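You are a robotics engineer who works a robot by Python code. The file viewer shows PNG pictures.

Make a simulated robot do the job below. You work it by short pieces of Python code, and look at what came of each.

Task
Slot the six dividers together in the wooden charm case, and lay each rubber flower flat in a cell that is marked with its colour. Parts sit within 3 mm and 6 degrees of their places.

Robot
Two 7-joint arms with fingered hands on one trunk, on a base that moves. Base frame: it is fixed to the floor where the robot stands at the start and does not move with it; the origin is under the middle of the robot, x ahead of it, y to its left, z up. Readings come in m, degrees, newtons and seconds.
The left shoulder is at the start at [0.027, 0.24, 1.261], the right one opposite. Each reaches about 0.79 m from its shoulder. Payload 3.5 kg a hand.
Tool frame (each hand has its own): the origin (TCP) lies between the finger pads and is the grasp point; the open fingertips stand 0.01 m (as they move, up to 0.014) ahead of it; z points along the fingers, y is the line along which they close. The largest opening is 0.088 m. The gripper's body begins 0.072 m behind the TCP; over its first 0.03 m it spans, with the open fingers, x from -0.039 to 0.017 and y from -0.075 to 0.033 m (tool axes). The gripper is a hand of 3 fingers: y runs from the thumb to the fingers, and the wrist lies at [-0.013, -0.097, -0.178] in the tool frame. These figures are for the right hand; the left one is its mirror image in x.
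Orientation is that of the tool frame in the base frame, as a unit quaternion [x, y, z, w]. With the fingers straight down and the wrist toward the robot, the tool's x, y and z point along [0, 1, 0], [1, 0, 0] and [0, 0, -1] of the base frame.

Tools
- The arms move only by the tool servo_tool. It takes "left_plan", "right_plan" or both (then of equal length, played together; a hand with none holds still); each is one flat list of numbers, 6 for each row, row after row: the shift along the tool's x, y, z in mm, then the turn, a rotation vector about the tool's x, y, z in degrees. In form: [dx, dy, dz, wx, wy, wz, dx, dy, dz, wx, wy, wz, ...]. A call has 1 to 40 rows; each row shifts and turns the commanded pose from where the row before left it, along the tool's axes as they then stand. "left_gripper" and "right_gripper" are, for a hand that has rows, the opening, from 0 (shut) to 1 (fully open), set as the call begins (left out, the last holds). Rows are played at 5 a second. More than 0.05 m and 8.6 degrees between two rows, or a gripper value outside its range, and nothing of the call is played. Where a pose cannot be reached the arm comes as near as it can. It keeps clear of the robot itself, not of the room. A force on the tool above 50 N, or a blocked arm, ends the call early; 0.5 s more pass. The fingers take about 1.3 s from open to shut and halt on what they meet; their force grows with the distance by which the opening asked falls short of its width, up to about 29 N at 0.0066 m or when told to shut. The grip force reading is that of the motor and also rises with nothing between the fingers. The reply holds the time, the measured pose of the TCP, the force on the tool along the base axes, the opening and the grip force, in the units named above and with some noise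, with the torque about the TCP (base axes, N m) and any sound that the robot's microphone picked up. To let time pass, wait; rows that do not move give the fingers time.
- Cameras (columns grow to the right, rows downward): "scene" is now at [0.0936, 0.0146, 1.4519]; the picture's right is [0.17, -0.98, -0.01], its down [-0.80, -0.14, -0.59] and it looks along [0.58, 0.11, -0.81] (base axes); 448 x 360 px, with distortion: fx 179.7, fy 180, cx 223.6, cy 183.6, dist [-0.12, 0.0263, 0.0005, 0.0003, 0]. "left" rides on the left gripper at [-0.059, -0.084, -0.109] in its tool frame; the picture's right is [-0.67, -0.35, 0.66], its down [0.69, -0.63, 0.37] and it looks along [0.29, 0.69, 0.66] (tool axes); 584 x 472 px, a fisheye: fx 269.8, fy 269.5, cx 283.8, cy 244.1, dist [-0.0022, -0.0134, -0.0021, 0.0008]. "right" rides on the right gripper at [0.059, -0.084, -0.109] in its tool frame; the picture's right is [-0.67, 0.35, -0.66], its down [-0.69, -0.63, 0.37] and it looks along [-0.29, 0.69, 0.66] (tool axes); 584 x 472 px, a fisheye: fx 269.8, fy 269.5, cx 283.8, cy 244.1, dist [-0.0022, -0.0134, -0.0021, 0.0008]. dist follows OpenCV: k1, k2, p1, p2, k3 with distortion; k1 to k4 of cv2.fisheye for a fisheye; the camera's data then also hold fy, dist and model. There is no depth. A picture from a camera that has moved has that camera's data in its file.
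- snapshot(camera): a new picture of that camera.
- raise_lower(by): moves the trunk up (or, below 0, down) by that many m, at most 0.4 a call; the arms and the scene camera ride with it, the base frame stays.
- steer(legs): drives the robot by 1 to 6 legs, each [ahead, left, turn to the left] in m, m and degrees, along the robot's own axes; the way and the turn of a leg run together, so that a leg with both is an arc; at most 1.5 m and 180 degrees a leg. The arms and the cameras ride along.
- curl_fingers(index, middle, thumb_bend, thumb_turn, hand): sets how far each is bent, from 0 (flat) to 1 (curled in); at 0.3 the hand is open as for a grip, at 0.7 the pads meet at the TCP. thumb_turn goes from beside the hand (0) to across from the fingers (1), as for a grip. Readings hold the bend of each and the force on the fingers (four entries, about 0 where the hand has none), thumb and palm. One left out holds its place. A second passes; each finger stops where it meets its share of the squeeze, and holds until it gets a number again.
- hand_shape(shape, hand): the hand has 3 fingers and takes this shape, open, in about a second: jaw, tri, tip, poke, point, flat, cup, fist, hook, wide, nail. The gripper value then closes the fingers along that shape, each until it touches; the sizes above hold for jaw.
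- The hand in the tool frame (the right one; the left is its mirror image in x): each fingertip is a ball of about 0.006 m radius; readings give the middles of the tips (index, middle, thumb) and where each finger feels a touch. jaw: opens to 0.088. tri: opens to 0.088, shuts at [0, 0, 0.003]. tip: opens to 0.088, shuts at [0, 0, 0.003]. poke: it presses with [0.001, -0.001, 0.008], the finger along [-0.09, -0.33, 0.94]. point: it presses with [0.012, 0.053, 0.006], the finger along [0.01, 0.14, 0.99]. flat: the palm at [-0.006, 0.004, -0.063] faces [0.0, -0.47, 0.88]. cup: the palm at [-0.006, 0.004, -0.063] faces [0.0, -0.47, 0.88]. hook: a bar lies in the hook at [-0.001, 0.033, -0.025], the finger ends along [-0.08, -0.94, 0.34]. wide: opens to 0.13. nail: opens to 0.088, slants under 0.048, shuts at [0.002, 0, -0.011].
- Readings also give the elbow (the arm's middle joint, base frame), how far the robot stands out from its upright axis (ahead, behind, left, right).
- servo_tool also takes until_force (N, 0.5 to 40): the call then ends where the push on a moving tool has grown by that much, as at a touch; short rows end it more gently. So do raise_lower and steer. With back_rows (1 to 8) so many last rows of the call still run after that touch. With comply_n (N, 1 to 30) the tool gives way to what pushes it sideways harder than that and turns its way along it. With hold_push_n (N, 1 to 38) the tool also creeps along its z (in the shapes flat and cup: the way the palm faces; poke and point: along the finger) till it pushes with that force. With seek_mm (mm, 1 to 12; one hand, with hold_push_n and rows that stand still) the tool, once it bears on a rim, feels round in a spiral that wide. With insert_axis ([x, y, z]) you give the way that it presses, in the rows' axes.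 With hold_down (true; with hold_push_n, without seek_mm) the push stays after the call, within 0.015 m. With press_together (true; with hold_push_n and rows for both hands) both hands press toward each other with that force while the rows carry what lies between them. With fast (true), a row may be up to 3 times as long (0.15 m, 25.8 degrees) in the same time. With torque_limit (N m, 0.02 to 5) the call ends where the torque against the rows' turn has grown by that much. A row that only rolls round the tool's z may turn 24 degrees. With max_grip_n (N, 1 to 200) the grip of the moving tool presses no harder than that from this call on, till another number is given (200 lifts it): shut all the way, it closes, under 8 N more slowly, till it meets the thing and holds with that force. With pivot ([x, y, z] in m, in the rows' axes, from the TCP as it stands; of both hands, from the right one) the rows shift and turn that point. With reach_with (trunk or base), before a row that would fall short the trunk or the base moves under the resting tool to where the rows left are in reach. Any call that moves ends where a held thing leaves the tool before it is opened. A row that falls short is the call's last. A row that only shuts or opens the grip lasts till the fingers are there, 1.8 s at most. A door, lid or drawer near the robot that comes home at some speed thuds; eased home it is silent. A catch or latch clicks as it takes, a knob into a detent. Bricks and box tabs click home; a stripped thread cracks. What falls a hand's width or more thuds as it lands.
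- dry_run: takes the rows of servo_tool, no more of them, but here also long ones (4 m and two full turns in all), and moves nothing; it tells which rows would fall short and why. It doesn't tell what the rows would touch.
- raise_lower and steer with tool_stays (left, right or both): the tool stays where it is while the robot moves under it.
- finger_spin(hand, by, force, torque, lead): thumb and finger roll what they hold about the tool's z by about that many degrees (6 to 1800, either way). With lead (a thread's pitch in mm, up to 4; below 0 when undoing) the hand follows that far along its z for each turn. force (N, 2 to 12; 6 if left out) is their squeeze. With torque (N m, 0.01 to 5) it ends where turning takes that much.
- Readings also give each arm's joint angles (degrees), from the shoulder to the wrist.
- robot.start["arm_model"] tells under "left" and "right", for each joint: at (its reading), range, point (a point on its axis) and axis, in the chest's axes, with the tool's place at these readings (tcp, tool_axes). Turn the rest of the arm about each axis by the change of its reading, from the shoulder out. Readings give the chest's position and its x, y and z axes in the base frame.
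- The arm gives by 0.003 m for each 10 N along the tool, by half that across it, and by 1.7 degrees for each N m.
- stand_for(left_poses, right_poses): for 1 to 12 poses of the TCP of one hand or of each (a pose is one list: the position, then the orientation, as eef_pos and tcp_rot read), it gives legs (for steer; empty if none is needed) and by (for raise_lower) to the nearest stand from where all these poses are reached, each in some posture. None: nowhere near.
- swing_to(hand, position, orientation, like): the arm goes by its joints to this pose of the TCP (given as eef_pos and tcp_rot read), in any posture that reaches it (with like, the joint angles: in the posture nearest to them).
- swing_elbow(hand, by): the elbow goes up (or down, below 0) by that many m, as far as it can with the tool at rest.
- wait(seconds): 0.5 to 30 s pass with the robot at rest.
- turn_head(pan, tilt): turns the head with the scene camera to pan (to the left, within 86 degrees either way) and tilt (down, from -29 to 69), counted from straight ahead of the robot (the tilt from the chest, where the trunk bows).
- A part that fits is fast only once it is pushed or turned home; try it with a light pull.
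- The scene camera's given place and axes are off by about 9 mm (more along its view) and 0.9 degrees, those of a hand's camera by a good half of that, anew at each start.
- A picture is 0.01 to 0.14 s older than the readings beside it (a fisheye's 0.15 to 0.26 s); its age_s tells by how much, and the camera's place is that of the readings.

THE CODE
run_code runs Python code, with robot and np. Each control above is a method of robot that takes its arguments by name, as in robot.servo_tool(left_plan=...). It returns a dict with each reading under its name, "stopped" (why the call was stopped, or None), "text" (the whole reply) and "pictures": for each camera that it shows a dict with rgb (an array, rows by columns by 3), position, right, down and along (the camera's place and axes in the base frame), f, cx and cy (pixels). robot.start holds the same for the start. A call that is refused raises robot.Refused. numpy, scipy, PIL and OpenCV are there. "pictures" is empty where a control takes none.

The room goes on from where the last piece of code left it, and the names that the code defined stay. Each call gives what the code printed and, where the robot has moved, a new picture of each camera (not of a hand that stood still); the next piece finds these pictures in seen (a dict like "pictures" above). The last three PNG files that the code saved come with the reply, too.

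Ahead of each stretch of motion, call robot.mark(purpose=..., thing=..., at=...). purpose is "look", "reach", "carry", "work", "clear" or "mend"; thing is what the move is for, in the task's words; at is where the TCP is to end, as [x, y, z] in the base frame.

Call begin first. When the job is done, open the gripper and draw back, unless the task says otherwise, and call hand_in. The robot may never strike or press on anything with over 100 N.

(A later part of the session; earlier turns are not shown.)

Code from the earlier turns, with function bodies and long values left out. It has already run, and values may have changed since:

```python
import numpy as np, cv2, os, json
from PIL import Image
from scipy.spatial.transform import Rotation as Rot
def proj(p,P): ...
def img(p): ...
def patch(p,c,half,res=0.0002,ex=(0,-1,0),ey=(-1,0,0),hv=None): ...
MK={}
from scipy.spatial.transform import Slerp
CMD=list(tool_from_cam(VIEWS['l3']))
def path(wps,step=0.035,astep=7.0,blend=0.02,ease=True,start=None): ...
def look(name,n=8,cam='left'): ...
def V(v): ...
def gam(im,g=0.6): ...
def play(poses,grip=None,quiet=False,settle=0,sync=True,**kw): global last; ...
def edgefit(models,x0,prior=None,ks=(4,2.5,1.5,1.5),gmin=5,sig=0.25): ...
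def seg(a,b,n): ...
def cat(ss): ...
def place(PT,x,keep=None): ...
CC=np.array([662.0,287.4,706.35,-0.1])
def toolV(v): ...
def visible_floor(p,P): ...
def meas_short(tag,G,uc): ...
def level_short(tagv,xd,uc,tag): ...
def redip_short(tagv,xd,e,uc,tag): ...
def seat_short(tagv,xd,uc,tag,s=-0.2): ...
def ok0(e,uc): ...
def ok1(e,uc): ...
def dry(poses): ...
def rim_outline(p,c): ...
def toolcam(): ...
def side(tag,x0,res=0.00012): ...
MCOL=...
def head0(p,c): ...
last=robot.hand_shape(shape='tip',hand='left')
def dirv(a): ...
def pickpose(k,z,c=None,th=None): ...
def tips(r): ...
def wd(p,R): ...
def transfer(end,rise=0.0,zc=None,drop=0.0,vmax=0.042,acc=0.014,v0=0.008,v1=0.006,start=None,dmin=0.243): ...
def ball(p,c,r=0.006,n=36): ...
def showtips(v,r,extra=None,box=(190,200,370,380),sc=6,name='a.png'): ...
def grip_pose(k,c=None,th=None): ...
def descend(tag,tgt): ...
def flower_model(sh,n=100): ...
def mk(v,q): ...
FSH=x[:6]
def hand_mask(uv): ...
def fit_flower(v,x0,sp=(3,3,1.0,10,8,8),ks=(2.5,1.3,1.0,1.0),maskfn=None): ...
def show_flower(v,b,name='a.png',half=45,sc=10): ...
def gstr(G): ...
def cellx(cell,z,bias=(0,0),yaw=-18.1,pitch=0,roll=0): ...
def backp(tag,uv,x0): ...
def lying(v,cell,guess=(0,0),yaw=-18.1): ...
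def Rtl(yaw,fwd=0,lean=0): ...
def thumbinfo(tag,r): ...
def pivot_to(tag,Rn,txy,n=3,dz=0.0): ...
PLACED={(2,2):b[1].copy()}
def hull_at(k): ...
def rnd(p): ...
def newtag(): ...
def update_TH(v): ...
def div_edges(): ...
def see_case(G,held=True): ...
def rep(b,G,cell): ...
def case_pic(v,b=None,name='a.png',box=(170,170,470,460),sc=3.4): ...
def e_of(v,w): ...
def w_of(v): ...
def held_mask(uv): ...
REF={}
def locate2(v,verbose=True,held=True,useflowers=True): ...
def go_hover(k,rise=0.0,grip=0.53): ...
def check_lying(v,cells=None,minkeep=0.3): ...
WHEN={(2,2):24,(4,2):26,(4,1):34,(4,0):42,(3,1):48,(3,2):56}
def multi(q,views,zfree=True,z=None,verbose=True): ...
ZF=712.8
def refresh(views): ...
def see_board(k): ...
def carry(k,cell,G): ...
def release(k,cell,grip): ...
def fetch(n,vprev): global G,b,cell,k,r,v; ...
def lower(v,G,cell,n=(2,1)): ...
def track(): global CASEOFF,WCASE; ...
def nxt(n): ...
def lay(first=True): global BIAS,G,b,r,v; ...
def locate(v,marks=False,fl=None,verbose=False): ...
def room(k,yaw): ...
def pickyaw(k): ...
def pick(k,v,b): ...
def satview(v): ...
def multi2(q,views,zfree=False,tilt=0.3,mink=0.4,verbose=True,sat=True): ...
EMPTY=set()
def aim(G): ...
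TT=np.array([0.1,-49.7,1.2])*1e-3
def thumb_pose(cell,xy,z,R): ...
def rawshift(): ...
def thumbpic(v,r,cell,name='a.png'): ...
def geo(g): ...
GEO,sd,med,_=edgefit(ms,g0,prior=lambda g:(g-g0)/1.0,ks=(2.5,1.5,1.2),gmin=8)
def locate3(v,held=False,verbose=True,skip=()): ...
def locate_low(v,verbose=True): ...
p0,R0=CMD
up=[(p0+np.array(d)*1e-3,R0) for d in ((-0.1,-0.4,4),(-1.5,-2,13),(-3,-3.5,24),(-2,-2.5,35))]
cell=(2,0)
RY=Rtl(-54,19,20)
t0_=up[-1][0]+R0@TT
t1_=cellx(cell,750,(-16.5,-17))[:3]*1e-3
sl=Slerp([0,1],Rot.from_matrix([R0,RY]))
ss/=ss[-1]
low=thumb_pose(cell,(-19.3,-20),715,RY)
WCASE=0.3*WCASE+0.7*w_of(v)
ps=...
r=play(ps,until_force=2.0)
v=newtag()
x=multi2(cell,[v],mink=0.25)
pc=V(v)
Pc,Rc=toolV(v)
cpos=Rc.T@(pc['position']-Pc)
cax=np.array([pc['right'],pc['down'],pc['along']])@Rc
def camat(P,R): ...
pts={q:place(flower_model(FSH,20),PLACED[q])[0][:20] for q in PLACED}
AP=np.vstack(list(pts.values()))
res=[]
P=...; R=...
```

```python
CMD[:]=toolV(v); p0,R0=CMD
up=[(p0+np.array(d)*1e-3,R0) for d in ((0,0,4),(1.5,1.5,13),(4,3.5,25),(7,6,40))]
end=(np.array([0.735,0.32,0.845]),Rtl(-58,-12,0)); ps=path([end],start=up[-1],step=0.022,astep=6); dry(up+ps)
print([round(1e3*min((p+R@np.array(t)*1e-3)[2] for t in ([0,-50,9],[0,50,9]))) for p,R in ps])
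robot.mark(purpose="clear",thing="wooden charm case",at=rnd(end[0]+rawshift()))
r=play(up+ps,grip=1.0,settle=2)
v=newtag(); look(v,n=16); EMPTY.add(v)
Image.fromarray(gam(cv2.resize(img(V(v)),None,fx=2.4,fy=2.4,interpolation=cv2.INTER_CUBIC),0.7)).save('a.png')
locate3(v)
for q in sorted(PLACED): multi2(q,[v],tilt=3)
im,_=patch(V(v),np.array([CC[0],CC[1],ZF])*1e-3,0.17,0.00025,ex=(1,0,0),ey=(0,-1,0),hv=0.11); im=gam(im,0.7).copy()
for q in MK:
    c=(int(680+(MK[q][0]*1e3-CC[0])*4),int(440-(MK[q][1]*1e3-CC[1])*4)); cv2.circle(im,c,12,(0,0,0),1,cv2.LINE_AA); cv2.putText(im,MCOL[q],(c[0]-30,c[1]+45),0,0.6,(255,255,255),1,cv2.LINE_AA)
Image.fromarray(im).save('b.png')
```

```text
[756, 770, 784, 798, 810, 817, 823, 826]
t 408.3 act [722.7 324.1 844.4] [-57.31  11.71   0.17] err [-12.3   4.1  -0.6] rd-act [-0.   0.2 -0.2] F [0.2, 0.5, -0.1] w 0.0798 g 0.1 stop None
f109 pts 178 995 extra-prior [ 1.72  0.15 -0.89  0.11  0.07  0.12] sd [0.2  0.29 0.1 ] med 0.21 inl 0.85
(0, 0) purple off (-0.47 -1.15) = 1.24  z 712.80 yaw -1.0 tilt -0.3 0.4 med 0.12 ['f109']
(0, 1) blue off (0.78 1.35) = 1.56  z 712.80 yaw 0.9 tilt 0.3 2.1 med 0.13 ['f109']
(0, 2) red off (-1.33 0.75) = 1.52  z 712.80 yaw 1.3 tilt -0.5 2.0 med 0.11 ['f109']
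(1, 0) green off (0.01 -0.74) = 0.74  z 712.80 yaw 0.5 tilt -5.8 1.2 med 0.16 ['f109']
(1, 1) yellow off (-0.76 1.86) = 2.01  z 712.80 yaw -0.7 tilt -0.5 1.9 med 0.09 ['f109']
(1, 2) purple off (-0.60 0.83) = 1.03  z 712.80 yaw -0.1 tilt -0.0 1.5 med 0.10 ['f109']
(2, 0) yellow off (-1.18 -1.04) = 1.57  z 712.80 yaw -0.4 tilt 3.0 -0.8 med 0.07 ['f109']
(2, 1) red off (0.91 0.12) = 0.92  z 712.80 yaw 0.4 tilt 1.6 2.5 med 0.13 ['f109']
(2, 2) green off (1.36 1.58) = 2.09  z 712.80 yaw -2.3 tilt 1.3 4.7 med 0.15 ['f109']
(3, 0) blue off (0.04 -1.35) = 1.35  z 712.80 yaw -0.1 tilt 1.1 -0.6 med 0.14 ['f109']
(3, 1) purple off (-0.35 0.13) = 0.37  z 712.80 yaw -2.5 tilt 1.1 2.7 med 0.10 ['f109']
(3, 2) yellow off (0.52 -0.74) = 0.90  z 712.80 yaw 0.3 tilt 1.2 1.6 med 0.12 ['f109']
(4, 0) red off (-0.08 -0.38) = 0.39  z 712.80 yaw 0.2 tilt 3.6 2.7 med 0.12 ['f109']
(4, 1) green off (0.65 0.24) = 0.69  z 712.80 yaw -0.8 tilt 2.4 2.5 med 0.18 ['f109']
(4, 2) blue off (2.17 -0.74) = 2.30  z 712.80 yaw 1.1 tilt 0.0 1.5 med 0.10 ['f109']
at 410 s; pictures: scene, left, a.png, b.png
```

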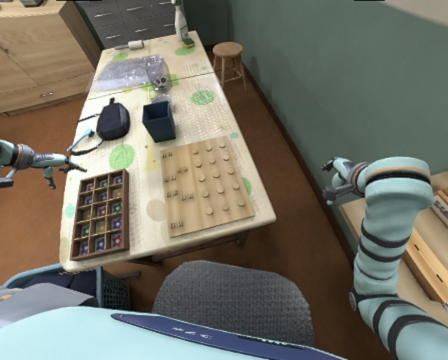

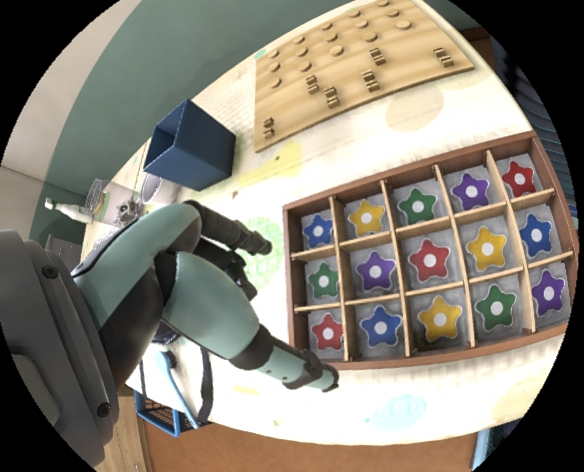

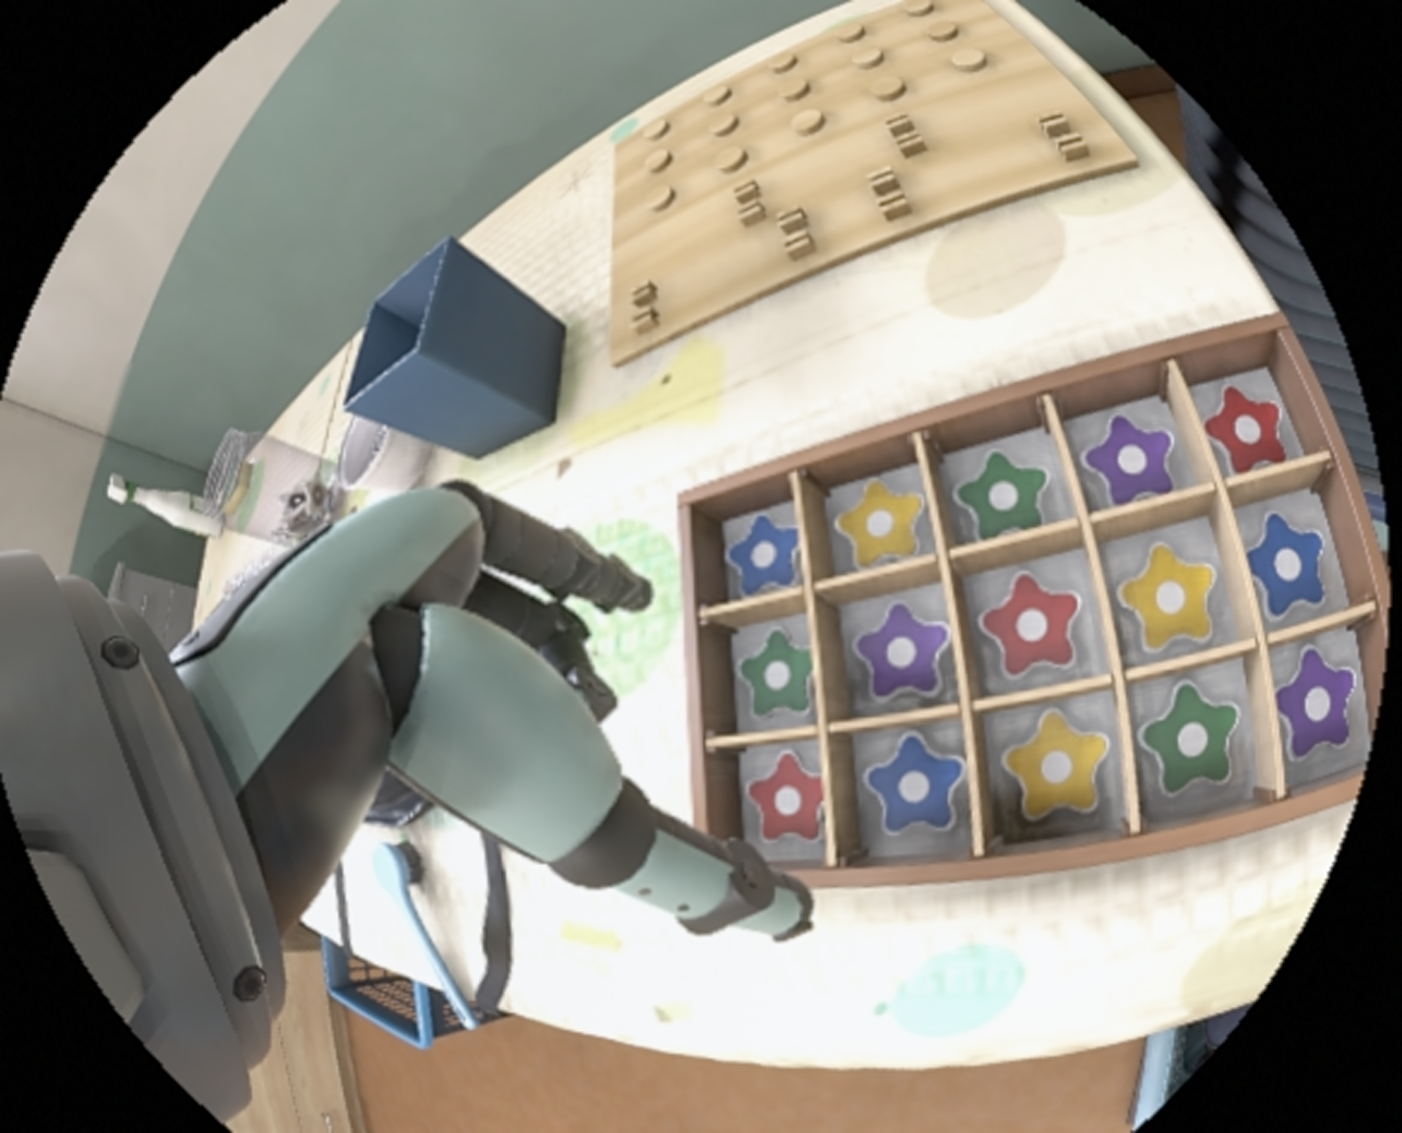

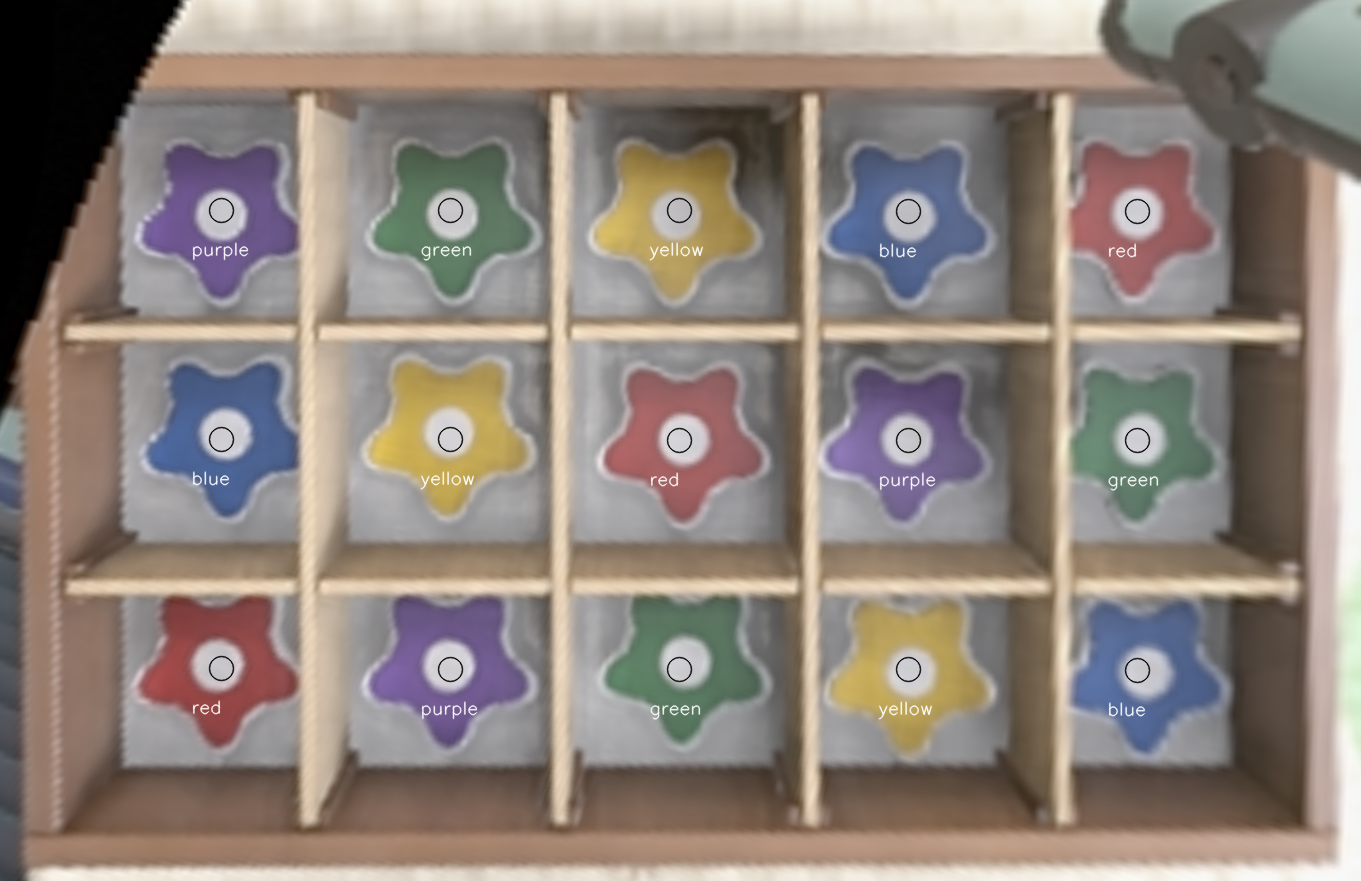

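```python
def dmodel(i):
    h=1.55
    def f(x):
        ss=[]
        for e in (-h,h):
            if i<2:
                for c in range(5):
                    a,b_=(c-2)*57.3-20,(c-2)*57.3+20; g=lambda u:[u,GEO[9+i]*0+(-28.65,28.65)[i]+e+x[0]+x[2]*u/140,29.7+x[1]+x[3]*u/140]; ss.append(seg(g(a),g(b_),6))
            else:
                for c in (-1,0,1):
                    a,b_=c*57.3-20,c*57.3+20; g=lambda w:[(i-3.5)*57.3+e+x[0]+x[2]*w/85,w,29.7+x[1]+x[3]*w/85]; ss.append(seg(g(a),g(b_),8))
        return place(cat(ss),[CC[0],CC[1],CC[2],CC[3],0,0])
    return f
for i in range(6):
    f=dmodel(i); P0=f(np.zeros(4))[0]; ms=[]
    for a in ('f105','f107','f108','f109'):
        p=V(a); uv=proj(p,P0); kp=~hand_mask(uv)&(np.hypot(uv[:,0]-283.8,uv[:,1]-244.1)<280)&(uv[:,1]<464)
        if kp.sum()>5: ms.append((p,lambda x,kp=kp:tuple(z[kp] for z in f(x))))
    x,sd,med,_=edgefit(ms,np.zeros(4),prior=lambda x:x/3,ks=(2,1.5,1.2),gmin=8)
    print('long' if i<2 else 'short',i,'side %.2f height %.2f skew %.2f slope %.2f (mm)'%tuple(x),sd.round(2),round(med,2))
for q in sorted(PLACED):
    vs=[a for a in ['f109','f108','f107','f105'] if int(a[1:])>=WHEN[q]]
    if q[0]>=3: vs+=[a for a in ('f42','f48','f51','f56','f61') if int(a[1:])>=WHEN[q]]
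    multi2(q,vs,zfree=True,tilt=3)
print(w_of(v).round(1),last['left_width'],last['left_eef_pos'],last['right_width'])
```

```text
long 0 side 0.01 height 0.26 skew 0.11 slope -0.02 (mm) [0.03 0.06 0.05 0.09] 0.1
long 1 side 0.42 height 0.41 skew 0.37 slope 0.52 (mm) [0.04 0.1  0.05 0.13] 0.14
short 2 side 0.24 height -0.00 skew -0.20 slope 0.25 (mm) [0.02 0.03 0.03 0.05] 0.1
short 3 side 0.25 height -0.03 skew -0.21 slope 0.29 (mm) [0.03 0.05 0.05 0.09] 0.12
short 4 side -0.05 height 0.28 skew -0.16 slope 0.25 (mm) [0.04 0.05 0.07 0.08] 0.09
short 5 side -0.36 height 0.67 skew -0.12 slope -0.26 (mm) [0.07 0.1  0.12 0.15] 0.15
(0, 0) purple off (-2.13 -1.10) = 2.40  z 708.63 yaw -1.0 tilt 5.4 0.1 med 0.07 ['f109']
(0, 1) blue off (0.96 1.38) = 1.68  z 712.61 yaw 1.6 tilt -0.6 -0.7 med 0.15 ['f109', 'f108', 'f107']
(0, 2) red off (-1.31 1.00) = 1.65  z 712.74 yaw 1.4 tilt -0.7 0.1 med 0.19 ['f109', 'f107', 'f105']
(1, 0) green off (0.44 -1.05) = 1.14  z 712.58 yaw 0.7 tilt 0.8 1.5 med 0.22 ['f109', 'f108', 'f107']
(1, 1) yellow off (-0.62 1.89) = 1.99  z 712.78 yaw -0.5 tilt -0.3 -0.3 med 0.13 ['f109', 'f108', 'f107']
(1, 2) purple off (-0.56 0.92) = 1.08  z 712.97 yaw 0.1 tilt -0.2 0.4 med 0.12 ['f109', 'f107']
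(2, 0) yellow off (-1.26 -1.10) = 1.68  z 712.92 yaw -0.6 tilt -0.7 0.6 med 0.09 ['f109', 'f108']
(2, 1) red off (0.99 0.18) = 1.00  z 712.64 yaw 0.5 tilt -0.7 -1.3 med 0.14 ['f109', 'f108', 'f107']
(2, 2) green off (1.25 2.13) = 2.47  z 713.58 yaw -2.0 tilt -0.0 2.1 med 0.22 ['f109', 'f107']
(3, 0) blue off (-0.11 -1.32) = 1.33  z 712.87 yaw -0.2 tilt -1.3 -0.1 med 0.21 ['f109', 'f107', 'f61']
(3, 1) purple off (-0.43 0.25) = 0.50  z 712.77 yaw -2.8 tilt -0.3 0.5 med 0.17 5
(3, 2) yellow off (0.41 -0.73) = 0.83  z 712.84 yaw -0.2 tilt -0.2 -0.4 med 0.14 ['f109', 'f56', 'f61']
(4, 0) red off (1.04 -0.15) = 1.05  z 710.33 yaw -0.9 tilt -0.6 0.7 med 0.12 ['f109', 'f42']
(4, 1) green off (0.88 0.35) = 0.94  z 711.93 yaw -1.7 tilt 0.5 0.2 med 0.25 ['f109', 'f42', 'f51', 'f56']
(4, 2) blue off (1.97 -0.66) = 2.08  z 713.01 yaw 0.8 tilt -0.4 0.2 med 0.13 ['f109', 'f42']
[13.8 -2.  -0.3 -0.5] 0.0798 [0.7227, 0.3243, 0.8442] 0.0878
at 410 s; pictures: none, as the robot has not moved
```

Request:
hand_in()

```text
Handed in.
```

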